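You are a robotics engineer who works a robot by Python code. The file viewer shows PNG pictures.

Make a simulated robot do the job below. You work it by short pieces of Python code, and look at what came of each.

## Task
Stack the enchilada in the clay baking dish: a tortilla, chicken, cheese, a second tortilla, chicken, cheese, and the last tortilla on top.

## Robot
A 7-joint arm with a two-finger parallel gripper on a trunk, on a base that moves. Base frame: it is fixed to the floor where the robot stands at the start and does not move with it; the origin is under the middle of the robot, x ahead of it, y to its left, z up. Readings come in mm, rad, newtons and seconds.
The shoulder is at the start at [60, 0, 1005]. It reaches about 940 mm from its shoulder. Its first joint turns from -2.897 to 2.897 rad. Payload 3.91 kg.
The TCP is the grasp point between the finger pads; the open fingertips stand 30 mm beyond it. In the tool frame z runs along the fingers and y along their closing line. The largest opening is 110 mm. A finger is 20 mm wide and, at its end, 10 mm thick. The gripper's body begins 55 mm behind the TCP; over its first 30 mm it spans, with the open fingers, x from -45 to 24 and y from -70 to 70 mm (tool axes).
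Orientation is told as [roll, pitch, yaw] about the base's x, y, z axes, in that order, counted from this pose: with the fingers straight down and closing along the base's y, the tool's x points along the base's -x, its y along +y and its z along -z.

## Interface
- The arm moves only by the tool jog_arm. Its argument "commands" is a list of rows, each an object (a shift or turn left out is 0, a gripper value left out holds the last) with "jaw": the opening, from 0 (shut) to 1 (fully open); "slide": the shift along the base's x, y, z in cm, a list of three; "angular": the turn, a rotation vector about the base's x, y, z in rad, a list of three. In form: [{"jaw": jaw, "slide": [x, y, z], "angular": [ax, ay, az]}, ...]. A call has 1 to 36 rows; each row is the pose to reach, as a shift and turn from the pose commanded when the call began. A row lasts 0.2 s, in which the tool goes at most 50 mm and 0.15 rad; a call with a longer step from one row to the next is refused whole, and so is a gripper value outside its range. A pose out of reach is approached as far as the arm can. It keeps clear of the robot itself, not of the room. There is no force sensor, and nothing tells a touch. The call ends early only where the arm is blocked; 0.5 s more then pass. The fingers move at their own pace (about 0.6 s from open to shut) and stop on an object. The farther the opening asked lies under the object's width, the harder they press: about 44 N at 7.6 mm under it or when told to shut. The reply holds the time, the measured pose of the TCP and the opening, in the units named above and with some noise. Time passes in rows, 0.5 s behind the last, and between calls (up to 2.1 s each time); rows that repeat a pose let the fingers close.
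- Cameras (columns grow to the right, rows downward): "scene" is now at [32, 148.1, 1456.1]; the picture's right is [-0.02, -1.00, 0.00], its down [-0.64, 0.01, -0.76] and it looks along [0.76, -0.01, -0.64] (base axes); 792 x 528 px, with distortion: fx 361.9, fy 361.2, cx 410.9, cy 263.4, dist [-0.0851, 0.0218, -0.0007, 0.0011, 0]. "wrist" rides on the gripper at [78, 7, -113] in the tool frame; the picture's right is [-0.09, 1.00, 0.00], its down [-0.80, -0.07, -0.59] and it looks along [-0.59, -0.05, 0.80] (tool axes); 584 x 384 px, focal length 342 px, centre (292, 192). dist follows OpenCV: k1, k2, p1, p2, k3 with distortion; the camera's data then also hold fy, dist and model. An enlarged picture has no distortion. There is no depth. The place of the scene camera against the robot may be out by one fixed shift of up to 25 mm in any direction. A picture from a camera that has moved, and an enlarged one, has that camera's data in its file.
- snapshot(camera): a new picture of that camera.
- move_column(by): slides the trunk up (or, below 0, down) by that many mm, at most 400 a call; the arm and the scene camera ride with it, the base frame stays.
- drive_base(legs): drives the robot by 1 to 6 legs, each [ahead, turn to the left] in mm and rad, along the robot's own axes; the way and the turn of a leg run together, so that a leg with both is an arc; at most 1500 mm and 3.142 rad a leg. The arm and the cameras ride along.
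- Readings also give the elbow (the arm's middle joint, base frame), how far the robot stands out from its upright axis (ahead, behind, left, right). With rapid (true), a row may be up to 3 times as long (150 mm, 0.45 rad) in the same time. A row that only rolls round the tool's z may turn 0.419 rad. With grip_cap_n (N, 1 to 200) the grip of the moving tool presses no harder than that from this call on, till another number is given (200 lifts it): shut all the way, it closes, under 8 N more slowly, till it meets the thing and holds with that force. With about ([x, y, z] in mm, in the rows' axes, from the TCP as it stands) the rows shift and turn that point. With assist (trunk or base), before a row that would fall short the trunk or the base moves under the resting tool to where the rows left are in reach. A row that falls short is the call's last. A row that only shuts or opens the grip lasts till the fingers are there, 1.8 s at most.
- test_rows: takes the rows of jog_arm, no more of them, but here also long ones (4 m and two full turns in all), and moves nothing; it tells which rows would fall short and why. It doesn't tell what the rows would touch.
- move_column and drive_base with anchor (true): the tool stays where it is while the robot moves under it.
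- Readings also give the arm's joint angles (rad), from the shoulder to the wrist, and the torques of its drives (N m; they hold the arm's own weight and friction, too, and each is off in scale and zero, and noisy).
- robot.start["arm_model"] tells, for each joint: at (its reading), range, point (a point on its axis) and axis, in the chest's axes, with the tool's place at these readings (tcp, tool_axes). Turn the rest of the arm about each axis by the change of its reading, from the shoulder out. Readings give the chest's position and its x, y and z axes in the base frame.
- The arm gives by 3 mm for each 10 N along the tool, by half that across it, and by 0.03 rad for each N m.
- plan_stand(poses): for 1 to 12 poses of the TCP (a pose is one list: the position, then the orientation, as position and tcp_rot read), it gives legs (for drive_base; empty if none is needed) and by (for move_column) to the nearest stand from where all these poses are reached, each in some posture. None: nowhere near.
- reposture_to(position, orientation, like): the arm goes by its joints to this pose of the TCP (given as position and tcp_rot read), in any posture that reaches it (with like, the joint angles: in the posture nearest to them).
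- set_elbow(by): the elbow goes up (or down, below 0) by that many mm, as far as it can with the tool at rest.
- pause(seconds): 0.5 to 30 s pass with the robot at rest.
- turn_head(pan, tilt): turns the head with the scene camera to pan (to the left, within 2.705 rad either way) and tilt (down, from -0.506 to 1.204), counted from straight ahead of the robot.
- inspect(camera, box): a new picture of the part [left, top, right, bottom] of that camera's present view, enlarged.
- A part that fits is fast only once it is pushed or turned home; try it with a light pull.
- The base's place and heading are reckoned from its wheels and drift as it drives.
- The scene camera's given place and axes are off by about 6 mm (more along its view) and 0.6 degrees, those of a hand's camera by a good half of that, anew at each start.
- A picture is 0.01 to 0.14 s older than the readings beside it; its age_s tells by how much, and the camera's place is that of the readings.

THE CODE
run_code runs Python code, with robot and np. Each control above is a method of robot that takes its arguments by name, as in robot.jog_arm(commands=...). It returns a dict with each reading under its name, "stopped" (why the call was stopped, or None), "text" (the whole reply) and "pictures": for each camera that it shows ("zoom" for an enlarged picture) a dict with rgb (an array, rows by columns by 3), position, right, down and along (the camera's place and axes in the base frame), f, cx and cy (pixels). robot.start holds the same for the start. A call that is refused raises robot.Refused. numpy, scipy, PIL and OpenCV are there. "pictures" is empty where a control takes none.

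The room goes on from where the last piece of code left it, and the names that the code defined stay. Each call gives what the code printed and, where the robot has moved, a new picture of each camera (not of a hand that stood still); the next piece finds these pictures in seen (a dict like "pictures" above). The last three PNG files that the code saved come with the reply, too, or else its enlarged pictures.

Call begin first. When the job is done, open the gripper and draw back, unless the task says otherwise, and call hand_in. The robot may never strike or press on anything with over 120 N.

Request:
begin()

```text
The code runs in /workdir/runs/start0.
clock: 0.0
position: [387.1, 181.7, 1097.7]
tcp_rot: [0.0, 0.002, 0.0]
gripper_width: 110.1
joint angles: [-0.424, -0.016, 0.082, 1.932, 0.002, 1.225, 0.506]
joint torques: [0.27, -8.63, -0.75, -8.15, 0.02, 0.02, -0.06]
elbow: [86.5, 14.2, 1387.5]
trunk travel left (down, up): [-450.0, 160.0]
robot x, y, heading: [4.2, -1.8, -0.002]
stands out: [440.0, 250.0, 258.0, 258.0]
chest position: [-0.0, 0.8, 1004.7]
chest axes: [[1.0, 0.0, 0.0], [0.0, 1.0, -0.0001], [0.0, 0.0001, 1.0]]
head pan, tilt: [-0.019, 0.702]
at 0 s; pictures: scene, wrist
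```

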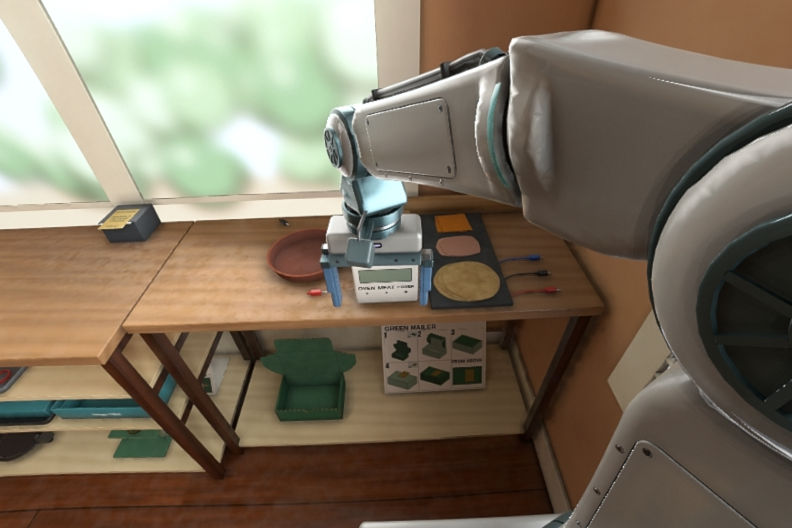

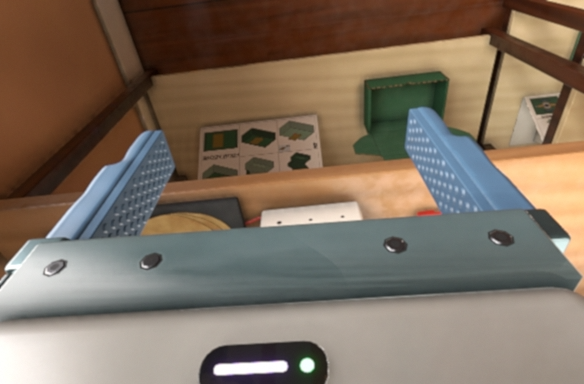

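```python
import json
s=robot.start
for k,v in s.items():
    if k not in('pictures','text'): print(k,v)
for c,p in s['pictures'].items():
    print(c,{k:v for k,v in p.items() if k!='rgb'})
r=robot.inspect(camera='scene',box=[410,195,570,325])
r=robot.inspect(camera='scene',box=[250,195,440,325])
```

```text
stopped None
clock 0.0
position [387.1, 181.7, 1097.7]
tcp_rot [0.0, 0.002, 0.0]
gripper_width 110.1
joint angles [-0.424, -0.016, 0.082, 1.932, 0.002, 1.225, 0.506]
joint torques [0.27, -8.63, -0.75, -8.15, 0.02, 0.02, -0.06]
elbow [86.5, 14.2, 1387.5]
trunk travel left (down, up) [-450.0, 160.0]
robot x, y, heading [4.2, -1.8, -0.002]
stands out [440.0, 250.0, 258.0, 258.0]
chest position [-0.0, 0.8, 1004.7]
chest axes [[1.0, 0.0, 0.0], [0.0, 1.0, -0.0001], [0.0, 0.0001, 1.0]]
head pan, tilt [-0.019, 0.702]
arm_model {'at': [-0.42446, -0.01536, 0.08255, 1.93138, 0.00122, 1.2254, 0.50649], 'range': [[-2.86234, 2.86234], [-1.46608, 2.05949], [-2.56563, 2.56563], [0.03491, 2.56563], [-2.86234, 2.86234], [-2.00713, 2.00713], [-3.00197, 3.00197]], 'point': [[60.0, -0.1, -159.9], [60.0, -0.1, 0.1], [58.4, -0.9, 114.0], [87.7, 15.8, 380.6], [191.0, 73.2, 378.3], [386.9, 181.8, 297.7], [386.9, 181.8, 227.7]], 'axis': [[0.0, 0.0001, -1.0], [-0.4119, 0.9112, 0.0001], [-0.014, -0.0064, 0.9999], [-0.4856, 0.8742, -0.0012], [0.8228, 0.4566, -0.3384], [-0.4852, 0.8744, 0.0], [0.0001, 0.0001, -1.0]], 'slides': [False, False, False, False, False, False, False], 'tcp': [386.9, 181.8, 92.7], 'tool_axes': [[-1.0, 0.0, -0.0001], [0.0, 1.0, 0.0001], [0.0001, 0.0001, -1.0]]}
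scene {'position': array([  32. ,  148.1, 1456.1]), 'right': array([-1.950e-02, -9.998e-01,  1.000e-04]), 'down': array([-0.6448,  0.0125, -0.7642]), 'along': array([ 0.7641, -0.015 , -0.6449]), 'f': 361.9, 'cx': 410.9, 'cy': 263.4, 'fy': 361.2, 'dist': array([-0.0851,  0.0218, -0.0007,  0.0011,  0.    ]), 'model': 'radial', 'age_s': 0.091}
wrist {'position': array([ 307.5,  188.6, 1210.4]), 'right': array([ 8.700e-02,  9.962e-01, -1.000e-04]), 'down': array([ 0.8008, -0.0699,  0.5948]), 'along': array([ 0.5924, -0.0518, -0.804 ]), 'f': 342.3, 'cx': 292.0, 'cy': 192.0, 'age_s': 0.073}
at 0 s; pictures: 002_zoom.png, 003_zoom.png
```

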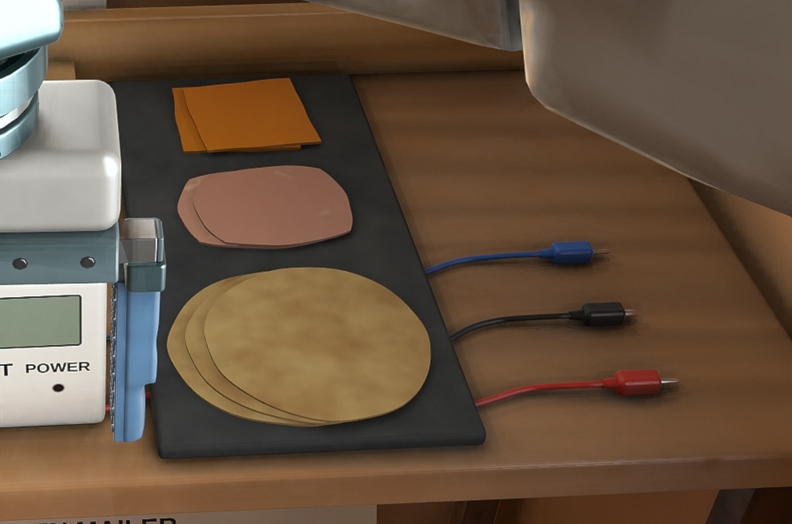

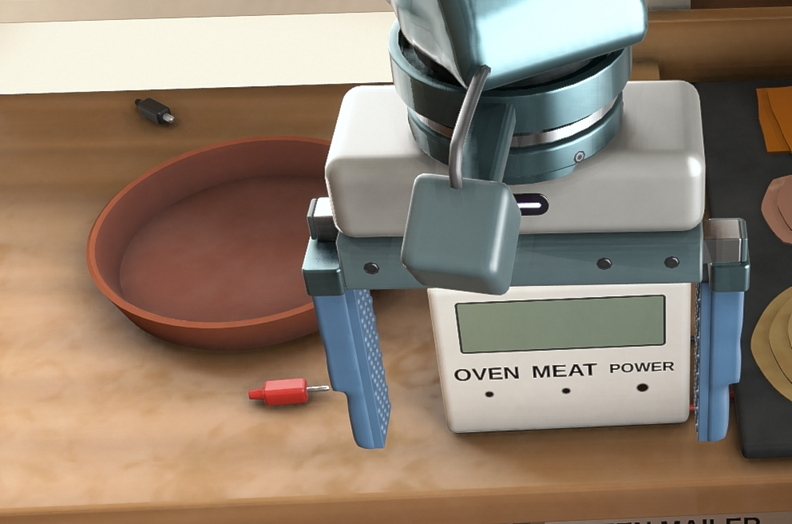

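```python
import cv2
from PIL import Image
from scipy.spatial.transform import Rotation as Rot
R0=np.diag([-1.,1,-1])
ST={'r':robot.start,'jaw':1.0}
def rpy2R(rpy): return Rot.from_euler('xyz',rpy).as_matrix()@R0
def R2rpy(R): return Rot.from_matrix(R@R0.T).as_euler('xyz')
def upd(r):
    if 'position' in r: ST['r']=r
    return r
def P(): return np.array(ST['r']['position'],float)
def RR(): return rpy2R(ST['r']['tcp_rot'])
CMD={'p':np.array([387.1,181.7,1097.7]),'R':rpy2R([0,0,0])}
def sync():
    CMD['p']=P(); CMD['R']=RR()
def show(r=None):
    r=r or ST['r']
    print('pos',r['position'],'rot',r['tcp_rot'],'w',r['gripper_width'],'stopped',r['stopped'],'t',r['clock'])
def rows_for(wps,step=35.,astep=0.12):
    # wps: list of (p,R,jaw,[step])
    rows=[];p0=CMD['p'].copy();Ra=CMD['R'].copy();pp=p0.copy();Rp=Ra.copy();jp=ST['jaw']
    for w in wps:
        p=pp if w[0] is None else np.array(w[0],float); R=Rp if w[1] is None else w[1]; j=jp if w[2] is None else w[2]
        st=w[3] if len(w)>3 else step
        rv=Rot.from_matrix(R@Rp.T).as_rotvec()
        n=max(1,int(np.ceil(np.linalg.norm(p-pp)/st)),int(np.ceil(np.linalg.norm(rv)/astep)))
        for i in range(1,n+1):
            f=i/n
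            pi=pp+(p-pp)*f; Ri=Rot.from_rotvec(rv*f).as_matrix()@Rp
            rows.append((pi,Ri,jp+(j-jp)*f))
        pp,Rp,jp=p,R,j
    return rows
def mk(rows):
    return [{'jaw':float(np.clip(j,0,1)),'slide':((p-CMD['p'])/10).tolist(),'angular':Rot.from_matrix(R@CMD['R'].T).as_rotvec().tolist()} for p,R,j in rows]
def path(wps,step=35.,astep=0.12,**kw):
    rows=rows_for(wps,step,astep)
    while rows:
        ch,rows=rows[:36],rows[36:]
        r=upd(robot.jog_arm(commands=mk(ch),**kw))
        CMD['p'],CMD['R'],ST['jaw']=ch[-1][0].copy(),ch[-1][1].copy(),ch[-1][2]
        if r['stopped']:
            print('STOPPED',r['text']); sync(); break
    show(r); return r
def go(p=None,R=None,jaw=None,step=35.,**kw): return path([(p,R,jaw)],step=step,**kw)
def test(wps):
    rows=rows_for(wps,1e4,10)
    print(robot.test_rows(commands=mk(rows))['text'])
def ray(pic,u,v):
    f=pic['f'];fy=pic.get('fy',f)
    if 'dist' in pic and pic['dist'] is not None:
        K=np.array([[f,0,pic['cx']],[0,fy,pic['cy']],[0,0,1.]])
        x,y=cv2.undistortPoints(np.array([[[u,v]]],float),K,np.array(pic['dist'],float))[0,0]
    else: x,y=(u-pic['cx'])/f,(v-pic['cy'])/fy
    d=np.array(pic['along'])+x*np.array(pic['right'])+y*np.array(pic['down'])
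    return np.array(pic['position'],float),d/np.linalg.norm(d)
def onz(pic,u,v,z):
    o,d=ray(pic,u,v); return o+d*(z-o[2])/d[2]
def proj(pic,X):
    X=np.atleast_2d(np.array(X,float))-np.array(pic['position'])
    C=np.stack([X@np.array(pic[k]) for k in('right','down','along')],1)
    f=pic['f'];fy=pic.get('fy',f)
    K=np.array([[f,0,pic['cx']],[0,fy,pic['cy']],[0,0,1.]])
    d=np.array(pic['dist'],float) if pic.get('dist') is not None else np.zeros(5)
    return cv2.projectPoints(C,np.zeros(3),np.zeros(3),K,d)[0][:,0]
def tri(obs):
    A=np.zeros((3,3));b=np.zeros(3);rs=[]
    for pic,u,v in obs:
        o,d=ray(pic,u,v);M=np.eye(3)-np.outer(d,d);A+=M;b+=M@o;rs.append((o,M))
    X=np.linalg.solve(A,b)
    return X,[round(float(np.linalg.norm(M@(X-o))),1) for o,M in rs]
def snap(c): return robot.snapshot(camera=c)['pictures'][c]
def zoom(c,box): return robot.inspect(camera=c,box=[int(b) for b in box])['pictures']['zoom']
def save(a,n): Image.fromarray(np.ascontiguousarray(a)).save(n)
def ortho(pic,z,x0,x1,y0,y1,s=2.,grid=50):
    xs=np.arange(x1,x0,-1/s);ys=np.arange(y1,y0,-1/s)
    X,Y=np.meshgrid(xs,ys,indexing='ij')
    uv=proj(pic,np.stack([X.ravel(),Y.ravel(),np.full(X.size,z)],1)).reshape(len(xs),len(ys),2).astype(np.float32)
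    im=cv2.remap(pic['rgb'],uv[...,0],uv[...,1],cv2.INTER_CUBIC)
    if grid:
        for x in np.arange(np.ceil(x0/grid)*grid,x1,grid):
            r=int((x1-x)*s); im[r:r+1,::4]=255; cv2.putText(im,str(int(x)),(2,r-2),0,0.4,(0,255,255),1)
        for y in np.arange(np.ceil(y0/grid)*grid,y1,grid):
            c=int((y1-y)*s); im[::4,c:c+1]=255; cv2.putText(im,str(int(y)),(c+2,12),0,0.4,(0,255,255),1)
    return im
np.set_printoptions(precision=2,suppress=True,linewidth=150)
PICS={'s0':robot.start['pictures']['scene'],'w0':robot.start['pictures']['wrist']}
r=go([560,0,1130],rpy2R([0,0,0]))
print(r['text'])
```

```text
pos [560.5, -0.2, 1128.6] rot [0.001, 0.004, 0.0] w 110.1 stopped None t 2.1
clock: 2.1
position: [560.5, -0.2, 1128.6]
tcp_rot: [0.001, 0.004, 0.0]
gripper_width: 110.1
joint angles: [-0.099, 0.304, -0.134, 1.442, 0.042, 1.401, -0.037]
joint torques: [-0.27, -14.9, -1.33, -7.92, -0.04, -0.08, -0.02]
elbow: [210.1, 8.2, 1357.9]
joints allow a turn about the tool's z of: [3.142, -3.142]
trunk travel left (down, up): [-450.0, 160.0]
robot x, y, heading: [4.2, -1.8, -0.002]
stands out: [605.0, 250.0, 258.0, 258.0]
chest position: [-0.1, 0.9, 1004.7]
chest axes: [[1.0, -0.0001, 0.0002], [0.0001, 1.0, -0.0002], [-0.0002, 0.0002, 1.0]]
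head pan, tilt: [-0.019, 0.702]
at 2 s; pictures: scene, wrist
```

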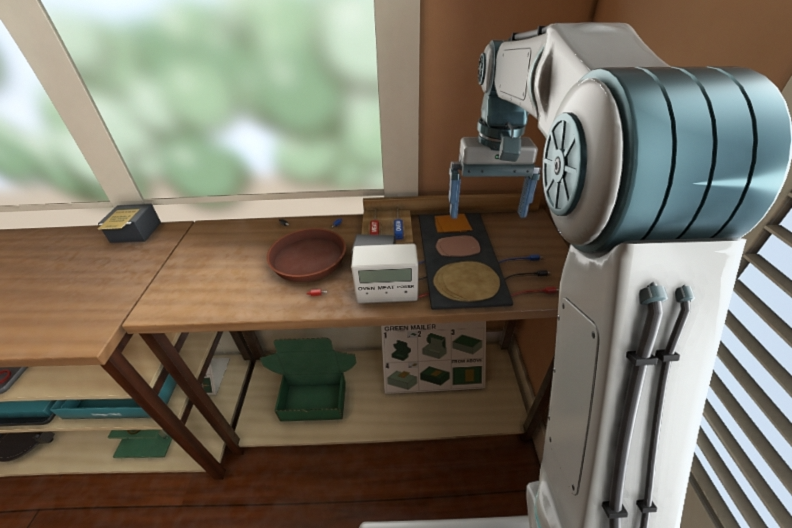

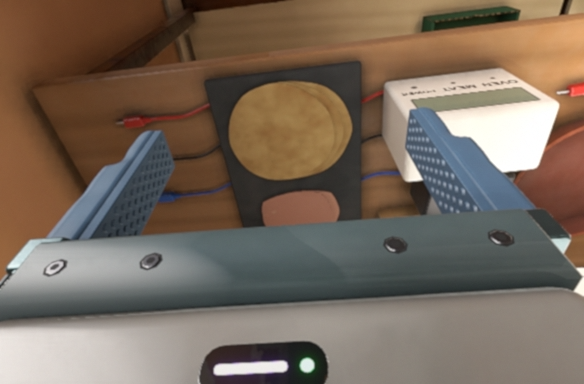

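```python
PICS['s1']=seen['scene'];PICS['w1']=seen['wrist']
PICS['z1']=zoom('wrist',[180,50,420,230])
PICS['zs1']=zoom('scene',[250,180,580,330])
go([700,60,1100])
PICS['w2']=snap('wrist')
PICS['z2']=zoom('wrist',[180,0,500,220])
```

```text
pos [699.2, 61.1, 1099.2] rot [0.0, 0.004, 0.0] w 110.1 stopped None t 3.6
at 4 s; pictures: scene, wrist, 006_zoom.png, 007_zoom.png, 010_zoom.png
```

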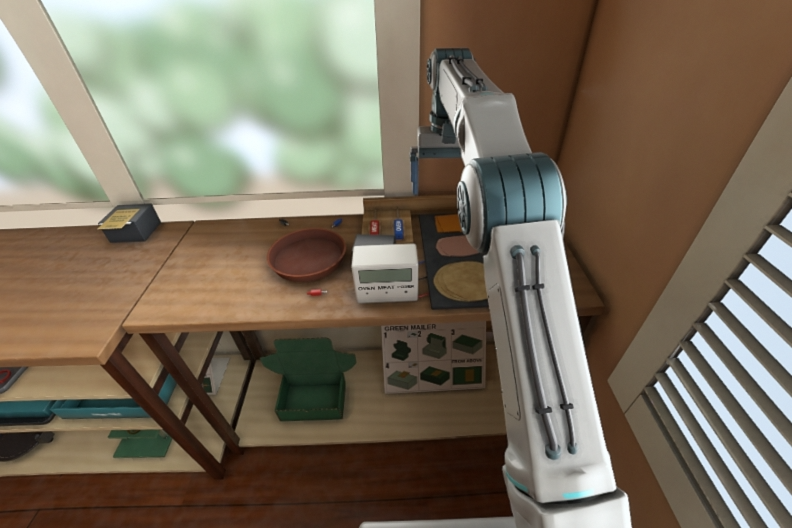

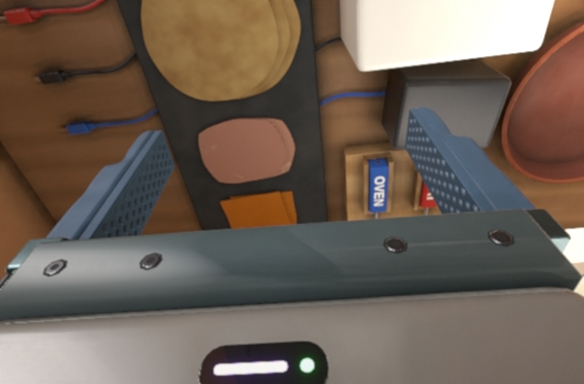

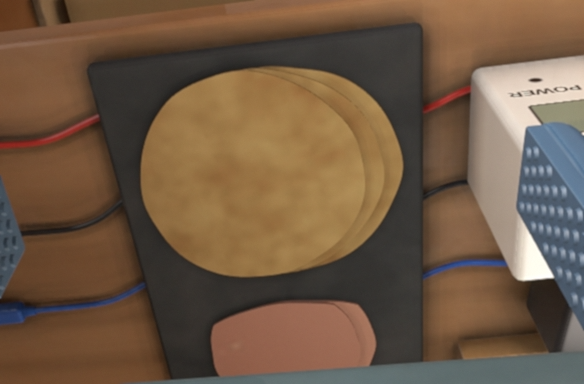

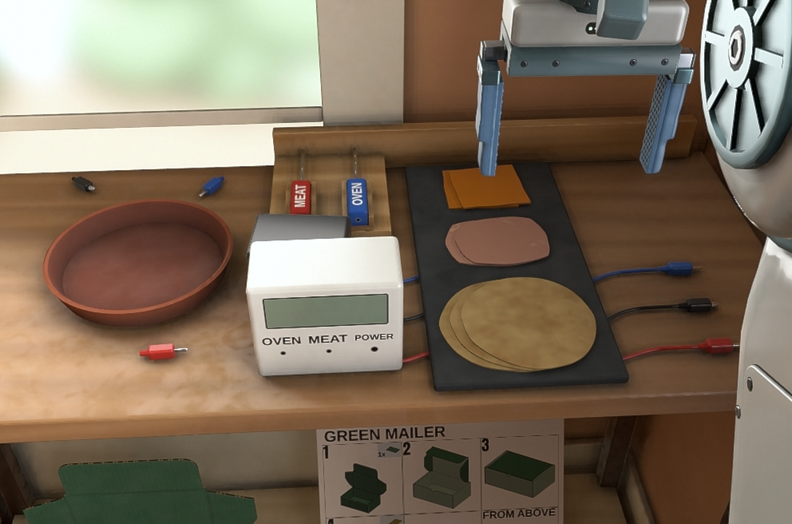

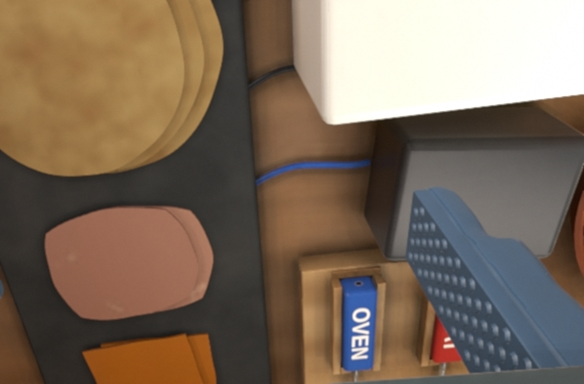

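```python
p=PICS
print(tri([(p['z1'],421,25),(p['zs1'],435,386)]))
print(tri([(p['z1'],89,65),(p['zs1'],628,378)]))
print(tri([(p['z1'],424,275),(p['z2'],259,182)]))
print(tri([(p['z1'],237,345),(p['z2'],70,258)]))
print(tri([(p['z1'],212,325),(p['z2'],45,234)]))
print(tri([(p['z1'],359,306),(p['z2'],192,210)]))
print(tri([(p['w1'],117,124),(p['w2'],0,17)]))
print(tri([(p['zs1'],528,203),(p['z2'],83,351)]))
print(tri([(p['zs1'],448,208),(p['z2'],208,335)]))
print(tri([(p['zs1'],255,242),(p['w2'],542,49)]))
print(tri([(p['zs1'],396,238),(p['w2'],360,69)]))
```

```text
(array([604.33,  82.54, 833.51]), [7.1, 7.1])
(array([ 602.67, -102.36,  847.52]), [2.6, 2.6])
(array([791.8 ,  89.51, 797.49]), [0.1, 0.1])
(array([829.35, -53.3 , 818.7 ]), [1.0, 1.0])
(array([810.95, -69.25, 814.71]), [0.1, 0.1])
(array([799.96,  40.  , 818.53]), [0.3, 0.3])
(array([ 661.47, -248.79,  808.58]), [1.6, 1.6])
(array([884.15, -44.98, 861.51]), [3.7, 3.7])
(array([886.77,  49.87, 851.56]), [5.9, 5.9])
(array([710.22, 261.81, 932.38]), [6.8, 6.8])
(array([709.35, 119.25, 939.3 ]), [6.3, 6.3])
at 4 s; pictures: none, as the robot has not moved
```

```python
print(onz(p['w1'],35,87,805),onz(p['w1'],292,52,805),onz(p['w1'],580,14,805))
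print(onz(p['s1'],308,255,830))
r=upd(robot.turn_head(pan=0,tilt=1.15))
print(r['text'])
```

```text
[ 604.32 -338.03  805.  ] [590.56  -2.83 805.  ] [578.2  330.43 805.  ]
[815.41 418.99 830.  ]
clock: 4.9
position: [700.8, 61.3, 1098.1]
tcp_rot: [0.0, 0.002, 0.0]
gripper_width: 110.1
joint angles: [-0.133, 0.791, -0.101, 0.724, 0.072, 1.63, 0.065]
joint torques: [0.19, -22.97, -1.34, -8.19, 0.03, 0.03, -0.06]
elbow: [357.4, 36.0, 1246.4]
trunk travel left (down, up): [-450.0, 160.0]
robot x, y, heading: [4.2, -1.8, -0.002]
stands out: [746.0, 250.0, 258.0, 258.0]
chest position: [0.1, 0.8, 1004.7]
chest axes: [[1.0, 0.0, -0.0001], [0.0, 1.0, -0.0001], [0.0001, 0.0001, 1.0]]
head pan, tilt: [-0.002, 1.15]
at 5 s; pictures: scene, wrist
```

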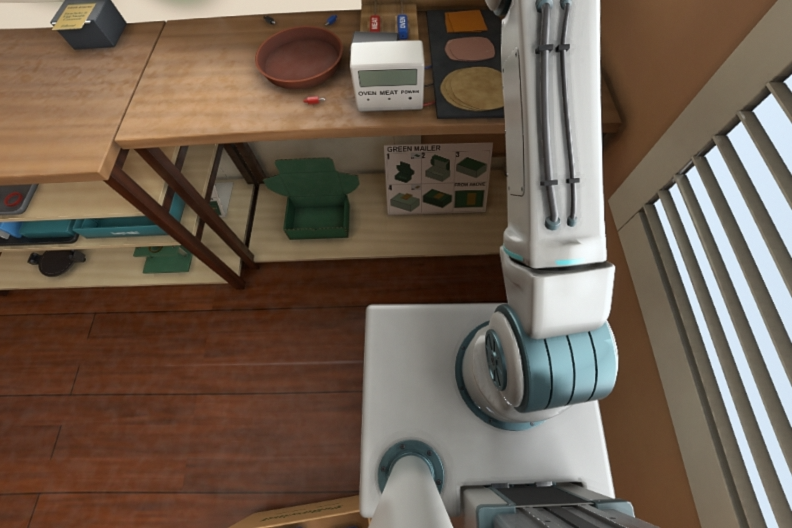

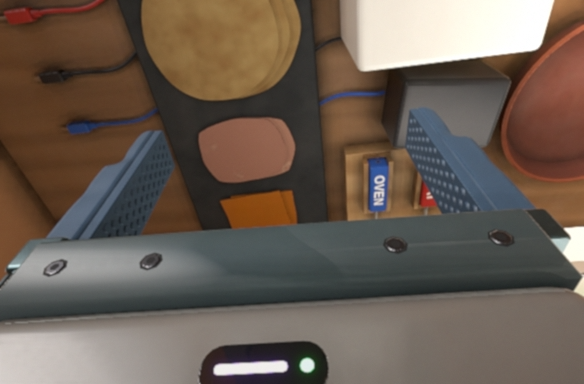

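```python
r=upd(robot.drive_base(legs=[[220,0]],anchor=True))
print(r['text'])
r=upd(robot.turn_head(pan=0,tilt=0.88))
sync(); CMD['R']=rpy2R([0,0,0]) if np.abs(r['tcp_rot']).max()<0.01 else RR()
show(r)
```

```text
clock: 9.9
position: [699.4, 59.9, 1098.6]
tcp_rot: [0.0, 0.002, -0.002]
gripper_width: 110.1
joint angles: [-0.225, 0.115, -0.091, 1.777, 0.01, 1.25, 0.133]
joint torques: [0.32, -11.35, -1.11, -8.48, 0.07, 0.15, -0.1]
elbow: [357.6, 15.3, 1377.0]
trunk travel left (down, up): [-450.0, 160.0]
robot x, y, heading: [218.2, -0.8, -0.003]
stands out: [527.0, 250.0, 258.0, 258.0]
chest position: [217.8, 0.5, 1004.2]
chest axes: [[1.0, -0.0023, -0.0005], [0.0023, 1.0, -0.0001], [0.0005, 0.0001, 1.0]]
head pan, tilt: [-0.002, 1.15]
pos [698.9, 59.8, 1098.8] rot [0.0, 0.002, -0.002] w 110.1 stopped None t 11.1
at 11 s; pictures: scene, wrist
```

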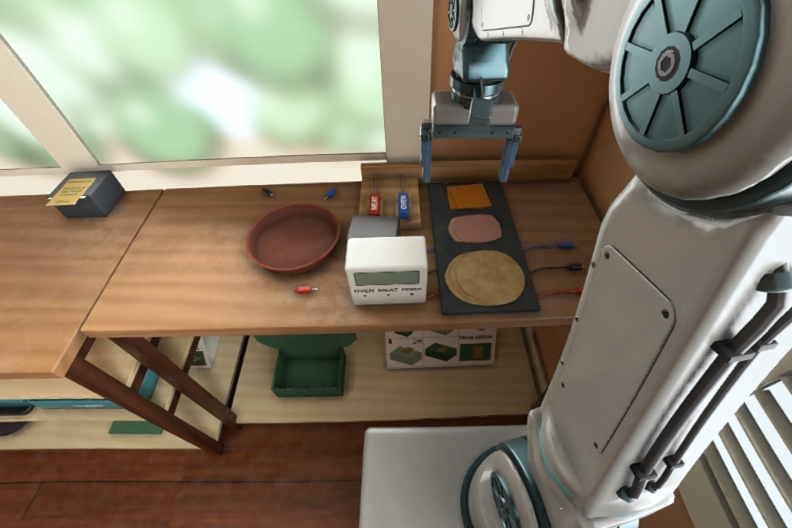

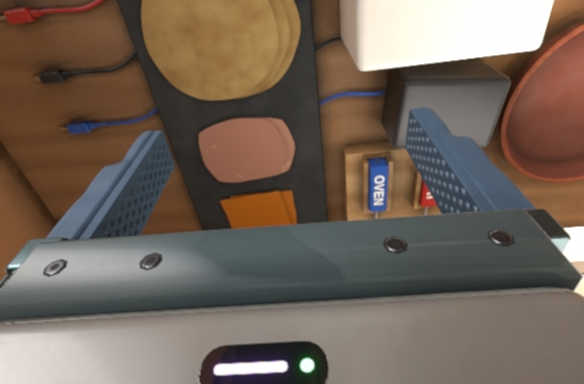

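```python
V={}
def view(name,p,rpy):
    go(p,rpy2R(rpy)); robot.pause(seconds=0.5)
    r=robot.snapshot(camera='wrist'); pic=r['pictures']['wrist']; pic['tcp']=P();pic['R']=RR(); V[name]=pic; return pic
view('a',[640,-10,1010],[0,0,0])
view('b',[780,-10,1010],[0,0,0])
view('c',[890,-10,1010],[0,0,0])
view('d',[800,-30,1030],[0,0,1.2])
view('e',[780,10,1030],[0,0,-1.2])
view('f',[680,-20,1030],[0,0,-1.2])
def mosaic(ims,n=2):
    while len(ims)%n: ims.append(np.zeros_like(ims[0]))
    return np.vstack([np.hstack(ims[i:i+n]) for i in range(0,len(ims),n)])
save(mosaic([V[k]['rgb'] for k in 'abcdef']),'m.png')
```

```text
pos [640.0, -9.8, 1008.6] rot [0.001, 0.0, -0.002] w 110.1 stopped None t 12.3
pos [780.7, -9.3, 1010.1] rot [0.0, 0.004, -0.002] w 110.1 stopped None t 14.0
pos [888.6, -10.7, 1009.9] rot [0.0, 0.002, -0.002] w 110.1 stopped None t 15.7
pos [800.0, -29.8, 1029.7] rot [-0.001, -0.002, 1.204] w 110.1 stopped None t 18.7
pos [780.1, 10.4, 1031.2] rot [-0.004, -0.002, -1.203] w 110.1 stopped None t 23.5
pos [680.0, -19.9, 1028.7] rot [-0.002, -0.002, -1.202] w 110.1 stopped None t 25.1
at 26 s; pictures: scene, wrist, m.png
```

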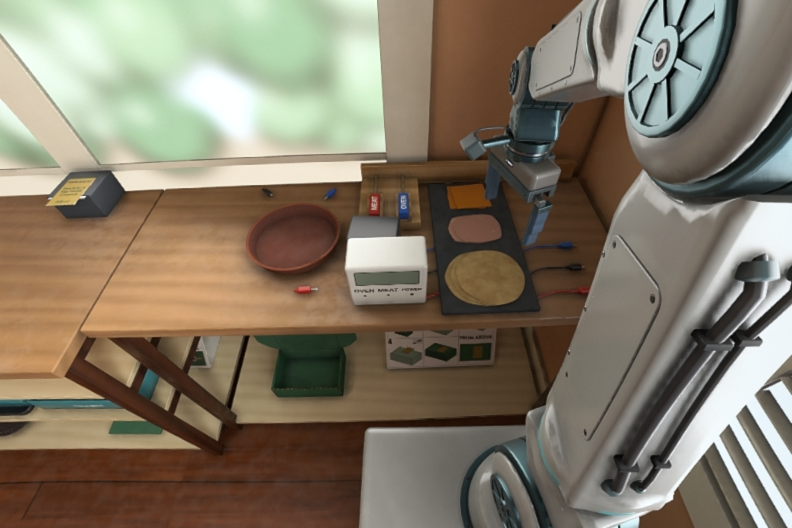

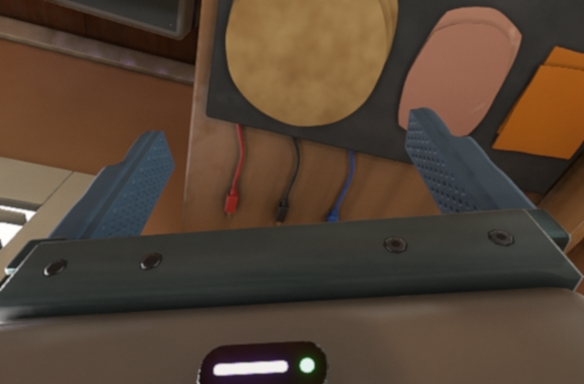

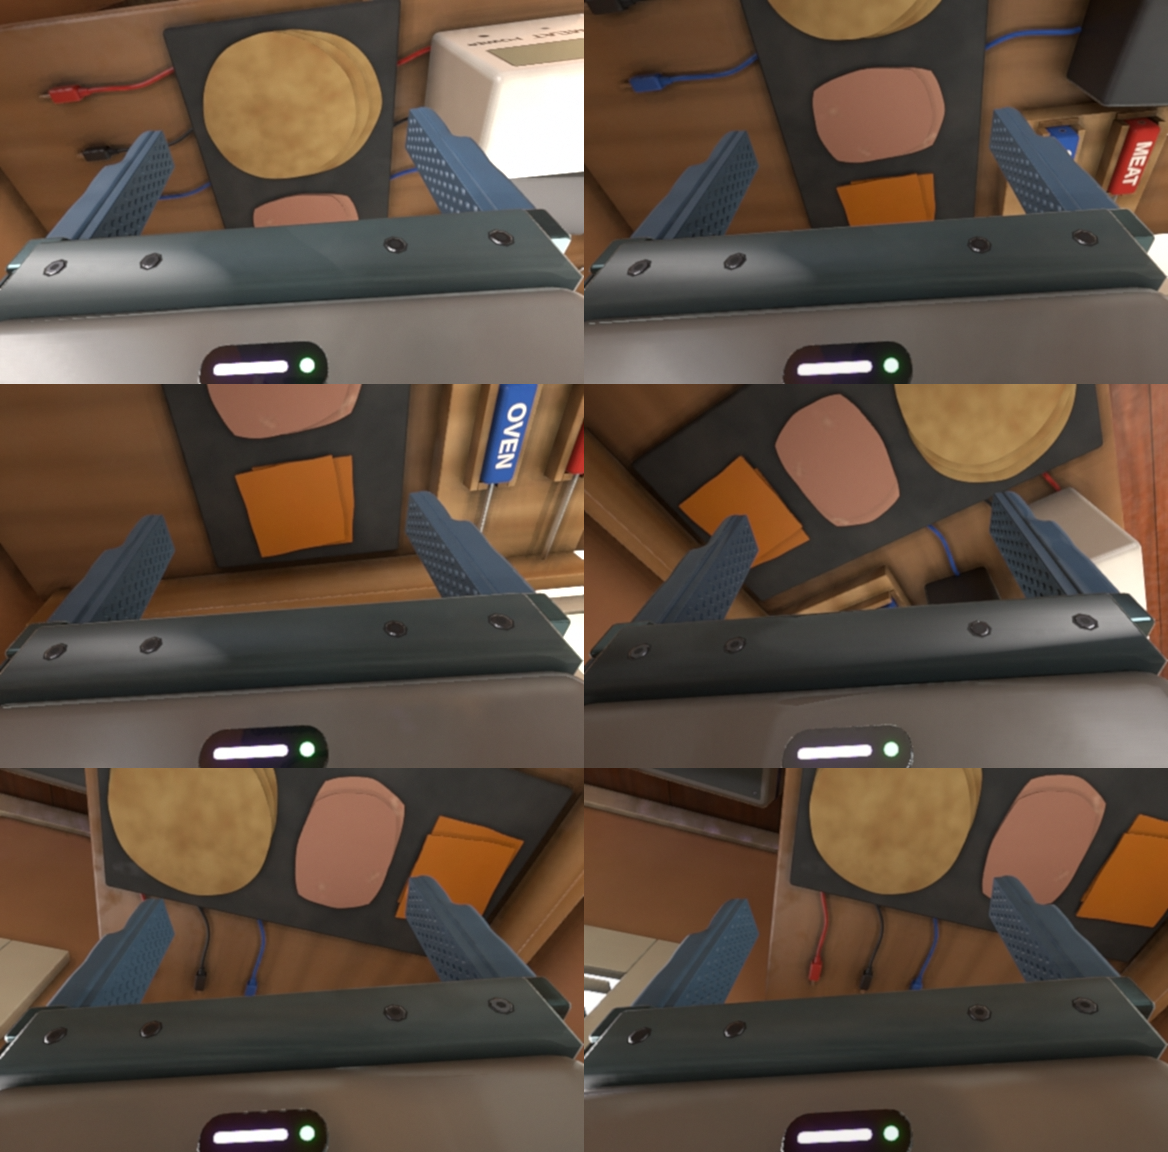

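```python
from scipy.optimize import least_squares
obs={'C1':dict(b=(253,187),c=(236,90),d=(158,72),e=(397,149),f=(493,148)),
'C2':dict(c=(261,173),d=(96,123),f=(567,158)),
'C3':dict(b=(334,174),c=(331,71),d=(218,141),e=(431,64),f=(546,63)),
'C4':dict(c=(345,158),e=(517,84)),
'C5':dict(b=(349,174),c=(352,73),d=(225,155),e=(439,47),f=(555,46)),
'B1':dict(a=(164,30),e=(106,118),f=(207,117)),
'B2':dict(a=(398,1),d=(518,61)),
'B3':dict(c=(219,183),d=(50,81)),
'B4':dict(c=(398,167),e=(574,22))}
for k,o in obs.items(): print(k,tri([(V[v],*uv) for v,uv in o.items()]))
def corr(pic,x):
    Rc=np.stack([pic['right'],pic['down'],pic['along']],1)
    q=dict(pic); q['position']=np.array(pic['position'])+Rc@x[:3]
    Rn=Rc@Rot.from_rotvec(x[3:6]).as_matrix()
    q['right'],q['down'],q['along']=Rn.T
    return q
keys=list(obs);vk=list('abcdef')
def res(x):
    out=list(x[:3]/3.5)+list(x[3:6]/0.006)
    pv=x[6:6+6*len(vk)].reshape(-1,6); X=x[6+6*len(vk):].reshape(-1,3)
    out+=list((pv[:,:3]/0.6).ravel())+list((pv[:,3:]/0.002).ravel())
    Q={v:corr(V[v],x[:6]+pv[i]) for i,v in enumerate(vk)}
    for k,Xk in zip(keys,X):
        for v,uv in obs[k].items(): out+=list((proj(Q[v],Xk)[0]-uv)/0.8)
    return np.array(out)
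x0=np.r_[np.zeros(6+36),np.concatenate([tri([(V[v],*uv) for v,uv in obs[k].items()])[0] for k in keys])]
sol=least_squares(res,x0,x_scale='jac')
print(sol.x[:3],sol.x[3:6]*57.3,sol.cost,len(sol.fun)-len(x0))
cov=np.linalg.inv(sol.jac.T@sol.jac);sd=np.sqrt(np.diag(cov))
for k,X,s_ in zip(keys,sol.x[42:].reshape(-1,3),sd[42:].reshape(-1,3)): print(k,X,s_)
# finger tips
a=V['a']; 
for sy in(-55,55):
    print([proj(a,a['tcp']+a['R']@np.array([sx,sy,30.]))[0] for sx in(-10,10)])
z=zoom('wrist',[110,100,200,190]);z2=zoom('wrist',[380,80,470,170])
```

```text
C1 (array([922.99, -64.79, 805.74]), [1.5, 5.2, 3.5, 1.6, 3.1])
C2 (array([1017.64,  -53.61,  802.7 ]), [4.8, 4.5, 3.4])
C3 (array([915.9 ,  27.05, 800.72]), [2.1, 6.8, 3.5, 3.0, 5.3])
C4 (array([1005.04,   36.03,  801.33]), [0.8, 0.8])
C5 (array([917.28,  44.25, 800.01]), [2.7, 3.7, 4.5, 3.9, 2.4])
B1 (array([ 612.61, -114.4 ,  808.82]), [2.0, 1.1, 1.8])
B2 (array([610.16,  80.54, 801.7 ]), [0.6, 0.6])
B3 (array([1021.52, -105.49,  809.73]), [2.6, 2.6])
B4 (array([1033.28,   99.56,  782.2 ]), [0.3, 0.3])
[1.05 4.47 3.35] [0.24 0.24 0.41] 36.241831172984575 31
C1 [919.78 -61.9  816.14] [1.4  1.06 4.54]
C2 [1009.14  -51.09  815.32] [2.7  1.3  5.14]
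C3 [913.1   27.03 812.66] [1.3  0.92 4.49]
C4 [993.86  35.61 826.1 ] [3.09 1.22 5.83]
C5 [914.38  43.2  811.62] [1.31 0.95 4.49]
B1 [ 617.56 -113.28  810.9 ] [1.18 1.35 4.42]
B2 [614.02  80.4  813.65] [1.13 1.18 4.31]
B3 [1024.46 -101.7   805.85] [3.45 1.6  5.92]
B4 [1020.87   94.59  807.68] [3.4  1.53 5.94]
[array([185.54, 172.58]), array([173.86, 136.9 ])]
[array([407.84, 156.07]), array([412.83, 117.72])]
at 26 s; pictures: 036_zoom.png, 037_zoom.png
```

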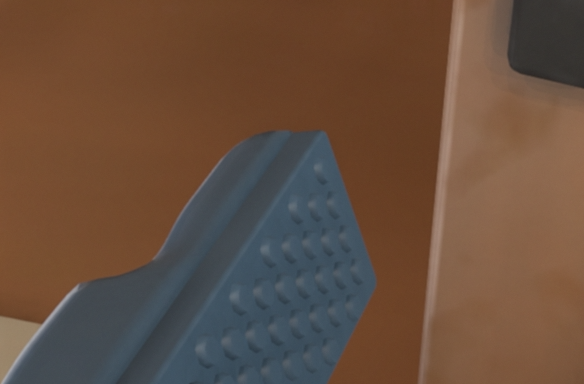

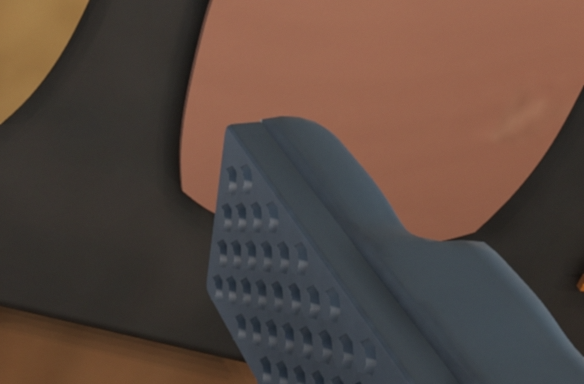

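```python
f_=V['f']
def z2full(zp,full,u,v):
    o,d=ray(zp,u,v); return proj(dict(full,position=zp['position']),o+200*d)[0]
full=snap('wrist')
print({k:v for k,v in z.items() if k!='rgb'})
def z2px(zp,u,v,f=342.3,cx=292,cy=192):
    pass
ft=[((10,-55,30),z2full(z,full,324,131)),((-10,-55,30),z2full(z,full,375,283)),((10,55,30),z2full(z2,full,227,125)),((-10,55,30),z2full(z2,full,207,286))]
print(ft)
# camera in tool frame
for v in vk:
    a=V[v]; print(a['R'].T@(a['position']-a['tcp']))
camT={'position':np.mean([V[v]['R'].T@(V[v]['position']-V[v]['tcp']) for v in vk],0),'f':V['a']['f'],'cx':292,'cy':192}
for k in('right','down','along'): camT[k]=np.mean([V[v]['R'].T@V[v][k] for v in vk],0)
print(camT)
def res2(x):
    q=corr(camT,x[:6])
    return np.r_[res(x),np.concatenate([(proj(q,X)[0]-uv)/1.0 for X,uv in ft])]
sol=least_squares(res2,sol.x,x_scale='jac')
print(sol.x[:3],sol.x[3:6]*57.3,sol.cost,sol.fun[-8:])
cov=np.linalg.inv(sol.jac.T@sol.jac);sd=np.sqrt(np.diag(cov))
for k,X,s_ in zip(keys,sol.x[42:].reshape(-1,3),sd[42:].reshape(-1,3)): print(k,X,s_)
```

```text
{'position': array([ 658. ,   55.7, 1141.7]), 'right': array([ 0.96,  0.28, -0.  ]), 'down': array([ 0.23, -0.77,  0.59]), 'along': array([ 0.16, -0.57, -0.8 ]), 'f': 1460.7, 'cx': 876.5, 'cy': 392.5, 'age_s': 0.079}
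[((10, -55, 30), array([162.54, 130.72])), ((-10, -55, 30), array([174.49, 166.34])), ((10, 55, 30), array([409.79, 109.3 ])), ((-10, 55, 30), array([405.1 , 147.03]))]
[  79.41    6.95 -113.69]
[  79.17    7.84 -112.68]
[  79.13    6.04 -110.74]
[  79.58    7.69 -113.17]
[  78.62    6.04 -111.48]
[  78.22    6.51 -113.17]
{'position': array([  79.02,    6.84, -112.49]), 'f': 342.3, 'cx': 292, 'cy': 192, 'right': array([-0.09,  1.  ,  0.  ]), 'down': array([-0.8 , -0.07, -0.59]), 'along': array([-0.59, -0.05,  0.8 ])}
[2.31 3.96 4.41] [0.25 0.15 0.32] 39.92083356114365 [-0.09 -0.95  0.91  0.95 -0.11 -1.21 -0.17  1.45]
C1 [919.85 -61.38 815.1 ] [1.38 0.91 2.79]
C2 [1009.39  -50.58  813.92] [2.62 1.11 3.61]
C3 [912.98  27.45 811.89] [1.29 0.75 2.69]
C4 [993.47  36.05 825.41] [3.07 1.01 4.61]
C5 [914.22  43.58 810.89] [1.3  0.79 2.7 ]
B1 [ 617.99 -113.1   809.87] [0.98 1.3  2.66]
B2 [614.17  80.55 812.75] [0.99 1.1  2.49]
B3 [1024.73 -101.25  804.68] [3.4  1.44 4.7 ]
B4 [1020.32   94.84  806.98] [3.38 1.36 4.77]
at 26 s; pictures: none, as the robot has not moved
```

```python
XC=sol.x[:6].copy()
def W(pic): return corr(pic,XC)
save(np.hstack([ortho(W(V['a']),815,590,1040,-130,110,2),ortho(W(V['b']),813,590,1040,-130,110,2),ortho(W(V['c']),813,590,1040,-130,110,2)]),'o.png')
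go([700,0,1080],rpy2R([0,0,0]))
view('g',[720,390,1080],[0,0,0])
view('h',[820,390,1050],[0,0,0])
view('i',[800,400,1050],[0,0,1.2])
view('j',[800,400,1050],[0,0,-0.6])
save(mosaic([V[k]['rgb'] for k in 'ghij']),'m.png')
```

```text
pos [699.9, 0.1, 1079.9] rot [0.003, 0.0, 0.001] w 110.1 stopped None t 27.9
pos [719.4, 390.9, 1079.6] rot [0.0, 0.0, -0.002] w 110.1 stopped None t 30.7
pos [818.3, 388.1, 1049.7] rot [0.002, 0.002, -0.002] w 110.1 stopped None t 32.2
pos [798.7, 400.0, 1050.2] rot [0.001, -0.001, 1.203] w 110.1 stopped None t 35.0
pos [800.7, 399.9, 1049.4] rot [-0.002, -0.002, -0.605] w 110.1 stopped None t 39.1
at 40 s; pictures: scene, wrist, o.png, m.png
```

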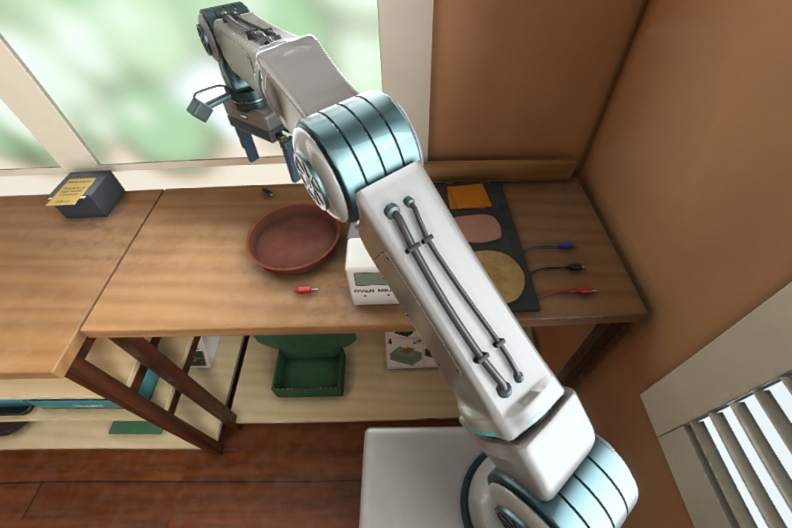

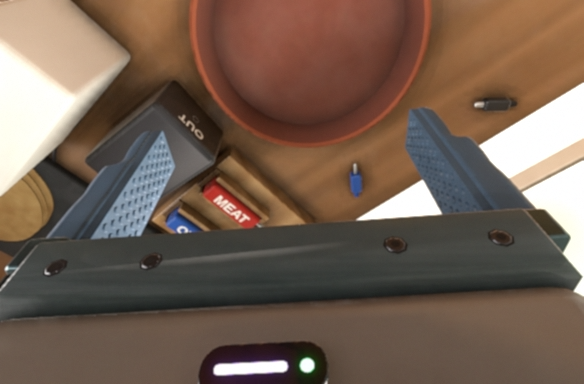

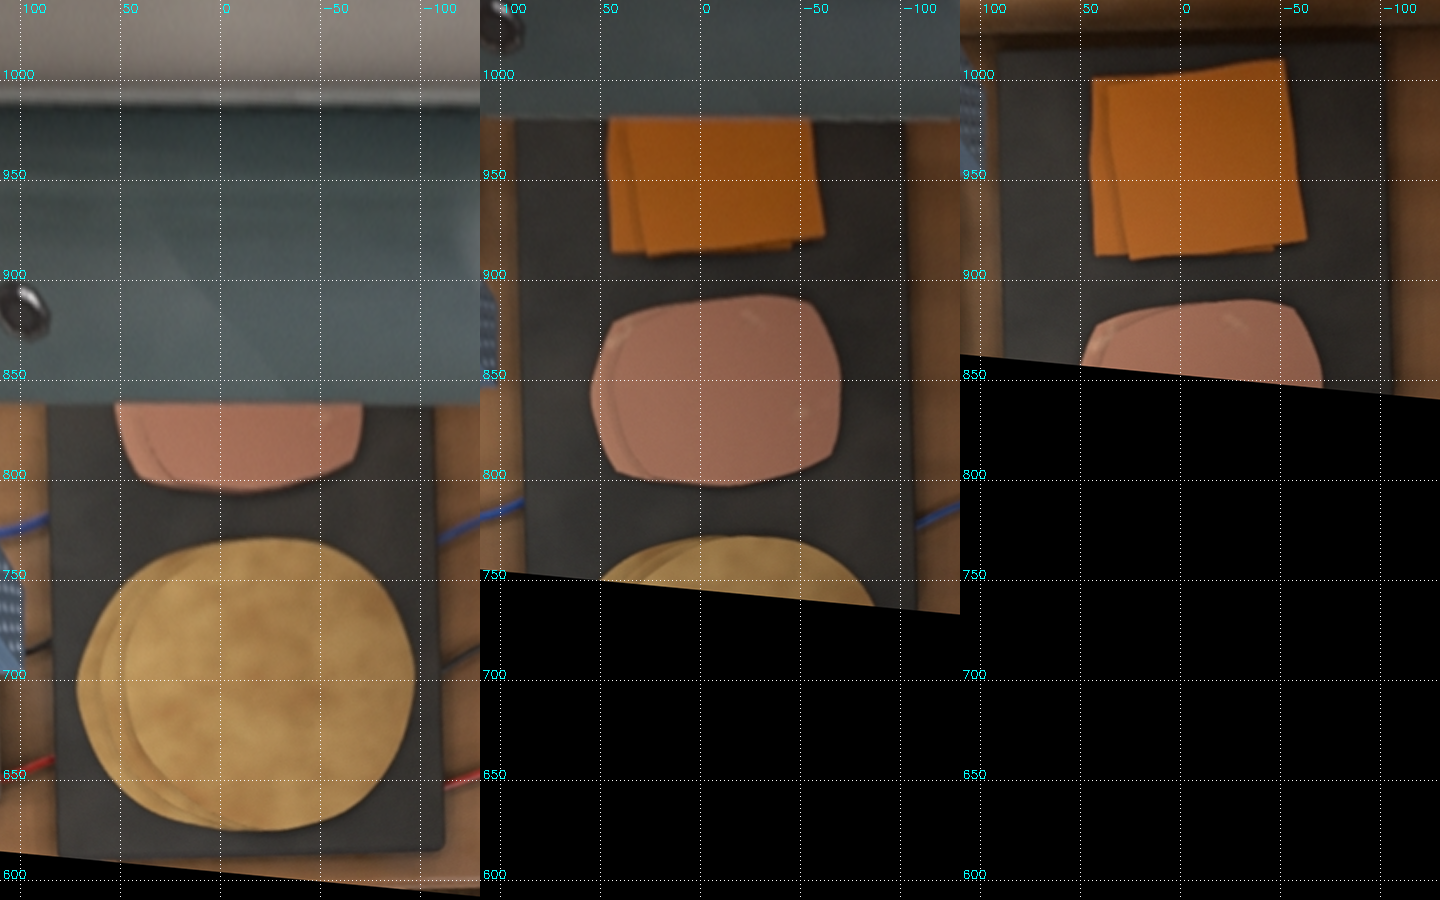

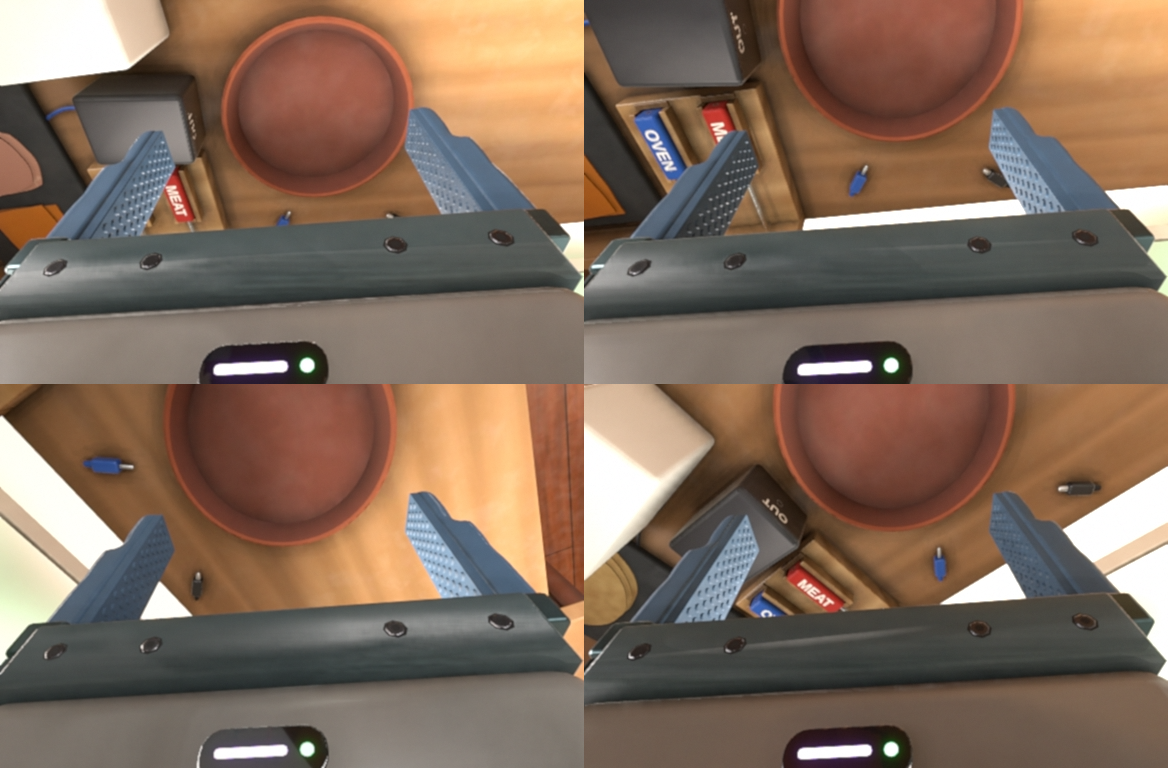

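```python
rim=dict(g=[(320,16),(222,105),(412,100),(318,195)],h=[(195,20),(438,10),(311,140)],i=[(165,41),(396,41),(280,161)],j=[(190,18),(431,18),(309,145)])
flo=dict(g=[(238,108),(394,103),(316,173)],h=[(218,25),(410,15),(311,109)],i=[(188,45),(374,45),(280,129)],j=[(214,20),(406,20),(309,113)])
for d,z0 in((rim,840),(flo,805)):
    f=lambda x:np.array([np.linalg.norm(onz(W(V[v]),*uv,x[2])[:2]-x[:2])-x[3] for v in d for uv in d[v]])
    s_=least_squares(f,[810,400,z0,100]);print(s_.x,s_.fun)
print(tri([(W(V['g']),289,211),(W(V['h']),281,167),(W(V['i']),133,83),(W(V['j']),355,163)]))
print(tri([(W(V['i']),198,189),(W(V['j']),475,104)]))
print('box',tri([(W(V['g']),167,34),(W(V['j']),130,56)]))
save(np.hstack([ortho(W(V['g']),805,680,960,260,540,2),ortho(W(V['g']),840,680,960,260,540,2)]),'o.png')
```

```text
[812.36 414.11 829.4  106.6 ] [-0.11  1.94 -2.67 -1.25 -1.72  0.7   1.4  -1.08  0.93  0.43 -0.25  1.2   0.49]
[812.25 415.06 780.97  96.15] [ 2.44  0.24  6.34 -0.94  0.99 -2.88  1.57  1.04 -5.86 -1.28  2.85 -4.5 ]
(array([963.96, 367.46, 803.58]), [2.6, 2.6, 2.2, 1.0])
(array([980.82, 510.15, 807.95]), [0.5, 0.5])
box (array([713.79, 258.72, 793.05]), [0.0, 0.0])
at 40 s; pictures: o.png
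```

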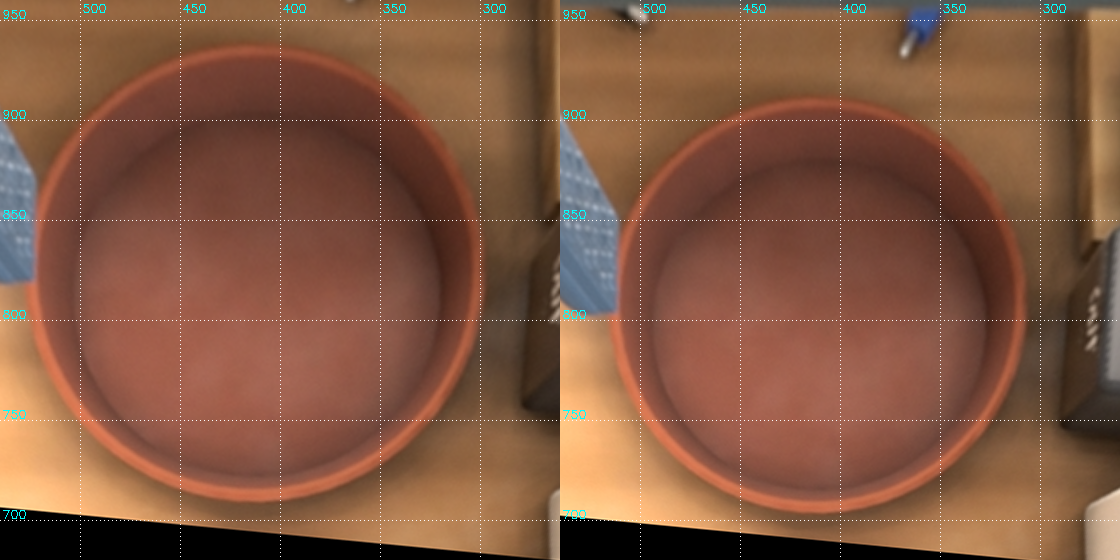

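```python
import io,contextlib
def quiet(f,*a,**k):
    with contextlib.redirect_stdout(io.StringIO()): return f(*a,**k)
r=robot.snapshot(camera='wrist'); print(r.keys())
RD=rpy2R([0,0,0])
go([810,413,900],RD,0.1)
go([810,413,848],RD,step=15)
def avg(n=3):
    rs=[upd(robot.pause(seconds=0.5)) for i in range(n)]
    return np.mean([r['position'] for r in rs],0),np.mean([r['joint torques'] for r in rs],0),np.mean([r['tcp_rot'] for r in rs],0)
print(avg(6))
def probe(zs,n=3,thr=1.6):
    base=None;log=[]
    for z_ in zs:
        q=CMD['p'].copy();q[2]=z_
        quiet(go,q)
        p_,t_,o_=avg(n); log.append((z_,p_[2]-z_,t_[1],t_[3]))
        print(z_,p_-q,t_,o_*1000)
        if len(log)>2:
            b=np.median(np.array(log[:-1]),0)
            if log[-1][1]-b[1]>thr: break
    return log
L=probe(np.arange(846,833,-1.))
```

```text
dict_keys(['stopped', 'text', 'taken', 'pictures'])
pos [811.2, 413.1, 900.0] rot [-0.002, -0.001, -0.001] w 11.0 stopped None t 41.2
pos [809.1, 412.6, 847.1] rot [-0.002, 0.001, -0.003] w 11.0 stopped None t 42.3
(array([809.3 , 412.73, 847.08]), array([  0.22, -25.08,  -0.83,  -7.92,   0.02,   0.01,  -0.07]), array([-0., -0., -0.]))
846.0 [-1.  -0.1 -0.2] [  0.18 -25.11  -0.82  -7.89   0.03   0.02  -0.06] [ 0. -1. -3.]
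845.0 [-0.4  0.8  0.3] [  0.22 -25.05  -0.85  -7.8    0.02   0.02  -0.06] [ 0. -1. -3.]
844.0 [-0.4  0.8  1.3] [  0.29 -25.2   -0.83  -7.87   0.03   0.    -0.06] [ 0. -1. -3.]
843.0 [ 0.5 -0.7 -0.3] [  0.26 -25.11  -0.86  -7.81   0.02   0.01  -0.06] [ 0. -1. -3.]
842.0 [-0.2  0.8 -0.4] [  0.23 -25.09  -0.84  -7.86   0.02   0.01  -0.06] [ 0. -1. -3.]
841.0 [ 0.    1.   -0.27] [  0.26 -25.13  -0.81  -7.83   0.04   0.02  -0.06] [ 0. -1. -3.]
840.0 [-0.2   0.5   0.63] [  0.22 -25.25  -0.78  -7.85   0.01   0.02  -0.06] [ 0. -1. -3.]
839.0 [-0.2  0.3  1.2] [  0.27 -25.19  -0.88  -7.83   0.03   0.01  -0.06] [ 0. -1. -3.]
838.0 [ 0.2  1.  -0.3] [  0.26 -25.08  -0.79  -7.85   0.02   0.02  -0.07] [ 0. -1. -3.]
837.0 [0.3 1.2 0.3] [  0.08 -23.61  -0.87  -7.06   0.03   0.03  -0.07] [ 0.  1. -3.]
836.0 [0.3 1.2 1.3] [  0.06 -23.2   -0.67  -6.8    0.05  -0.03  -0.06] [ 0.  1. -3.]
835.0 [0.3 1.2 2.3] [  0.01 -22.    -0.72  -6.38   0.06  -0.07  -0.07] [ 0.  1. -3.]
at 69 s; pictures: scene, wrist
```

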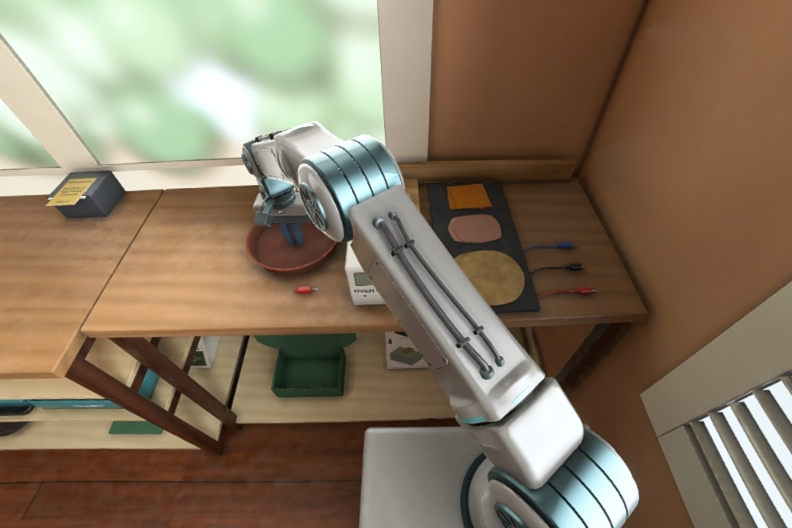

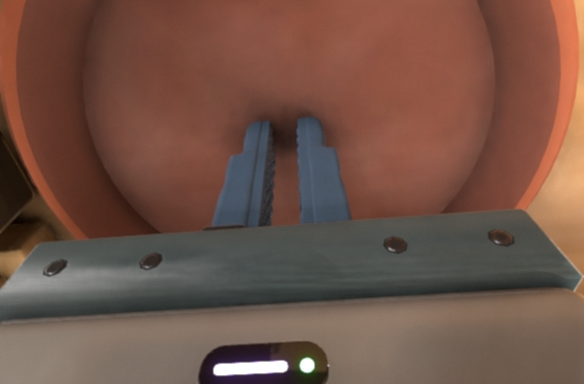

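```python
DISH=np.array([811.,414.]);ZD=837.6
path([([810,413,1020],RD,0.1),([700,-25,1020],RD,0.5),([700,-25,900],RD,0.5)])
PICS['t1']=snap('wrist')
z=zoom('scene',[430,235,550,325])
z=zoom('wrist',[330,0,580,200])
```

```text
pos [700.2, -25.1, 900.0] rot [-0.001, 0.0, 0.0] w 54.9 stopped None t 73.9
at 74 s; pictures: scene, wrist, 113_zoom.png, 114_zoom.png
```

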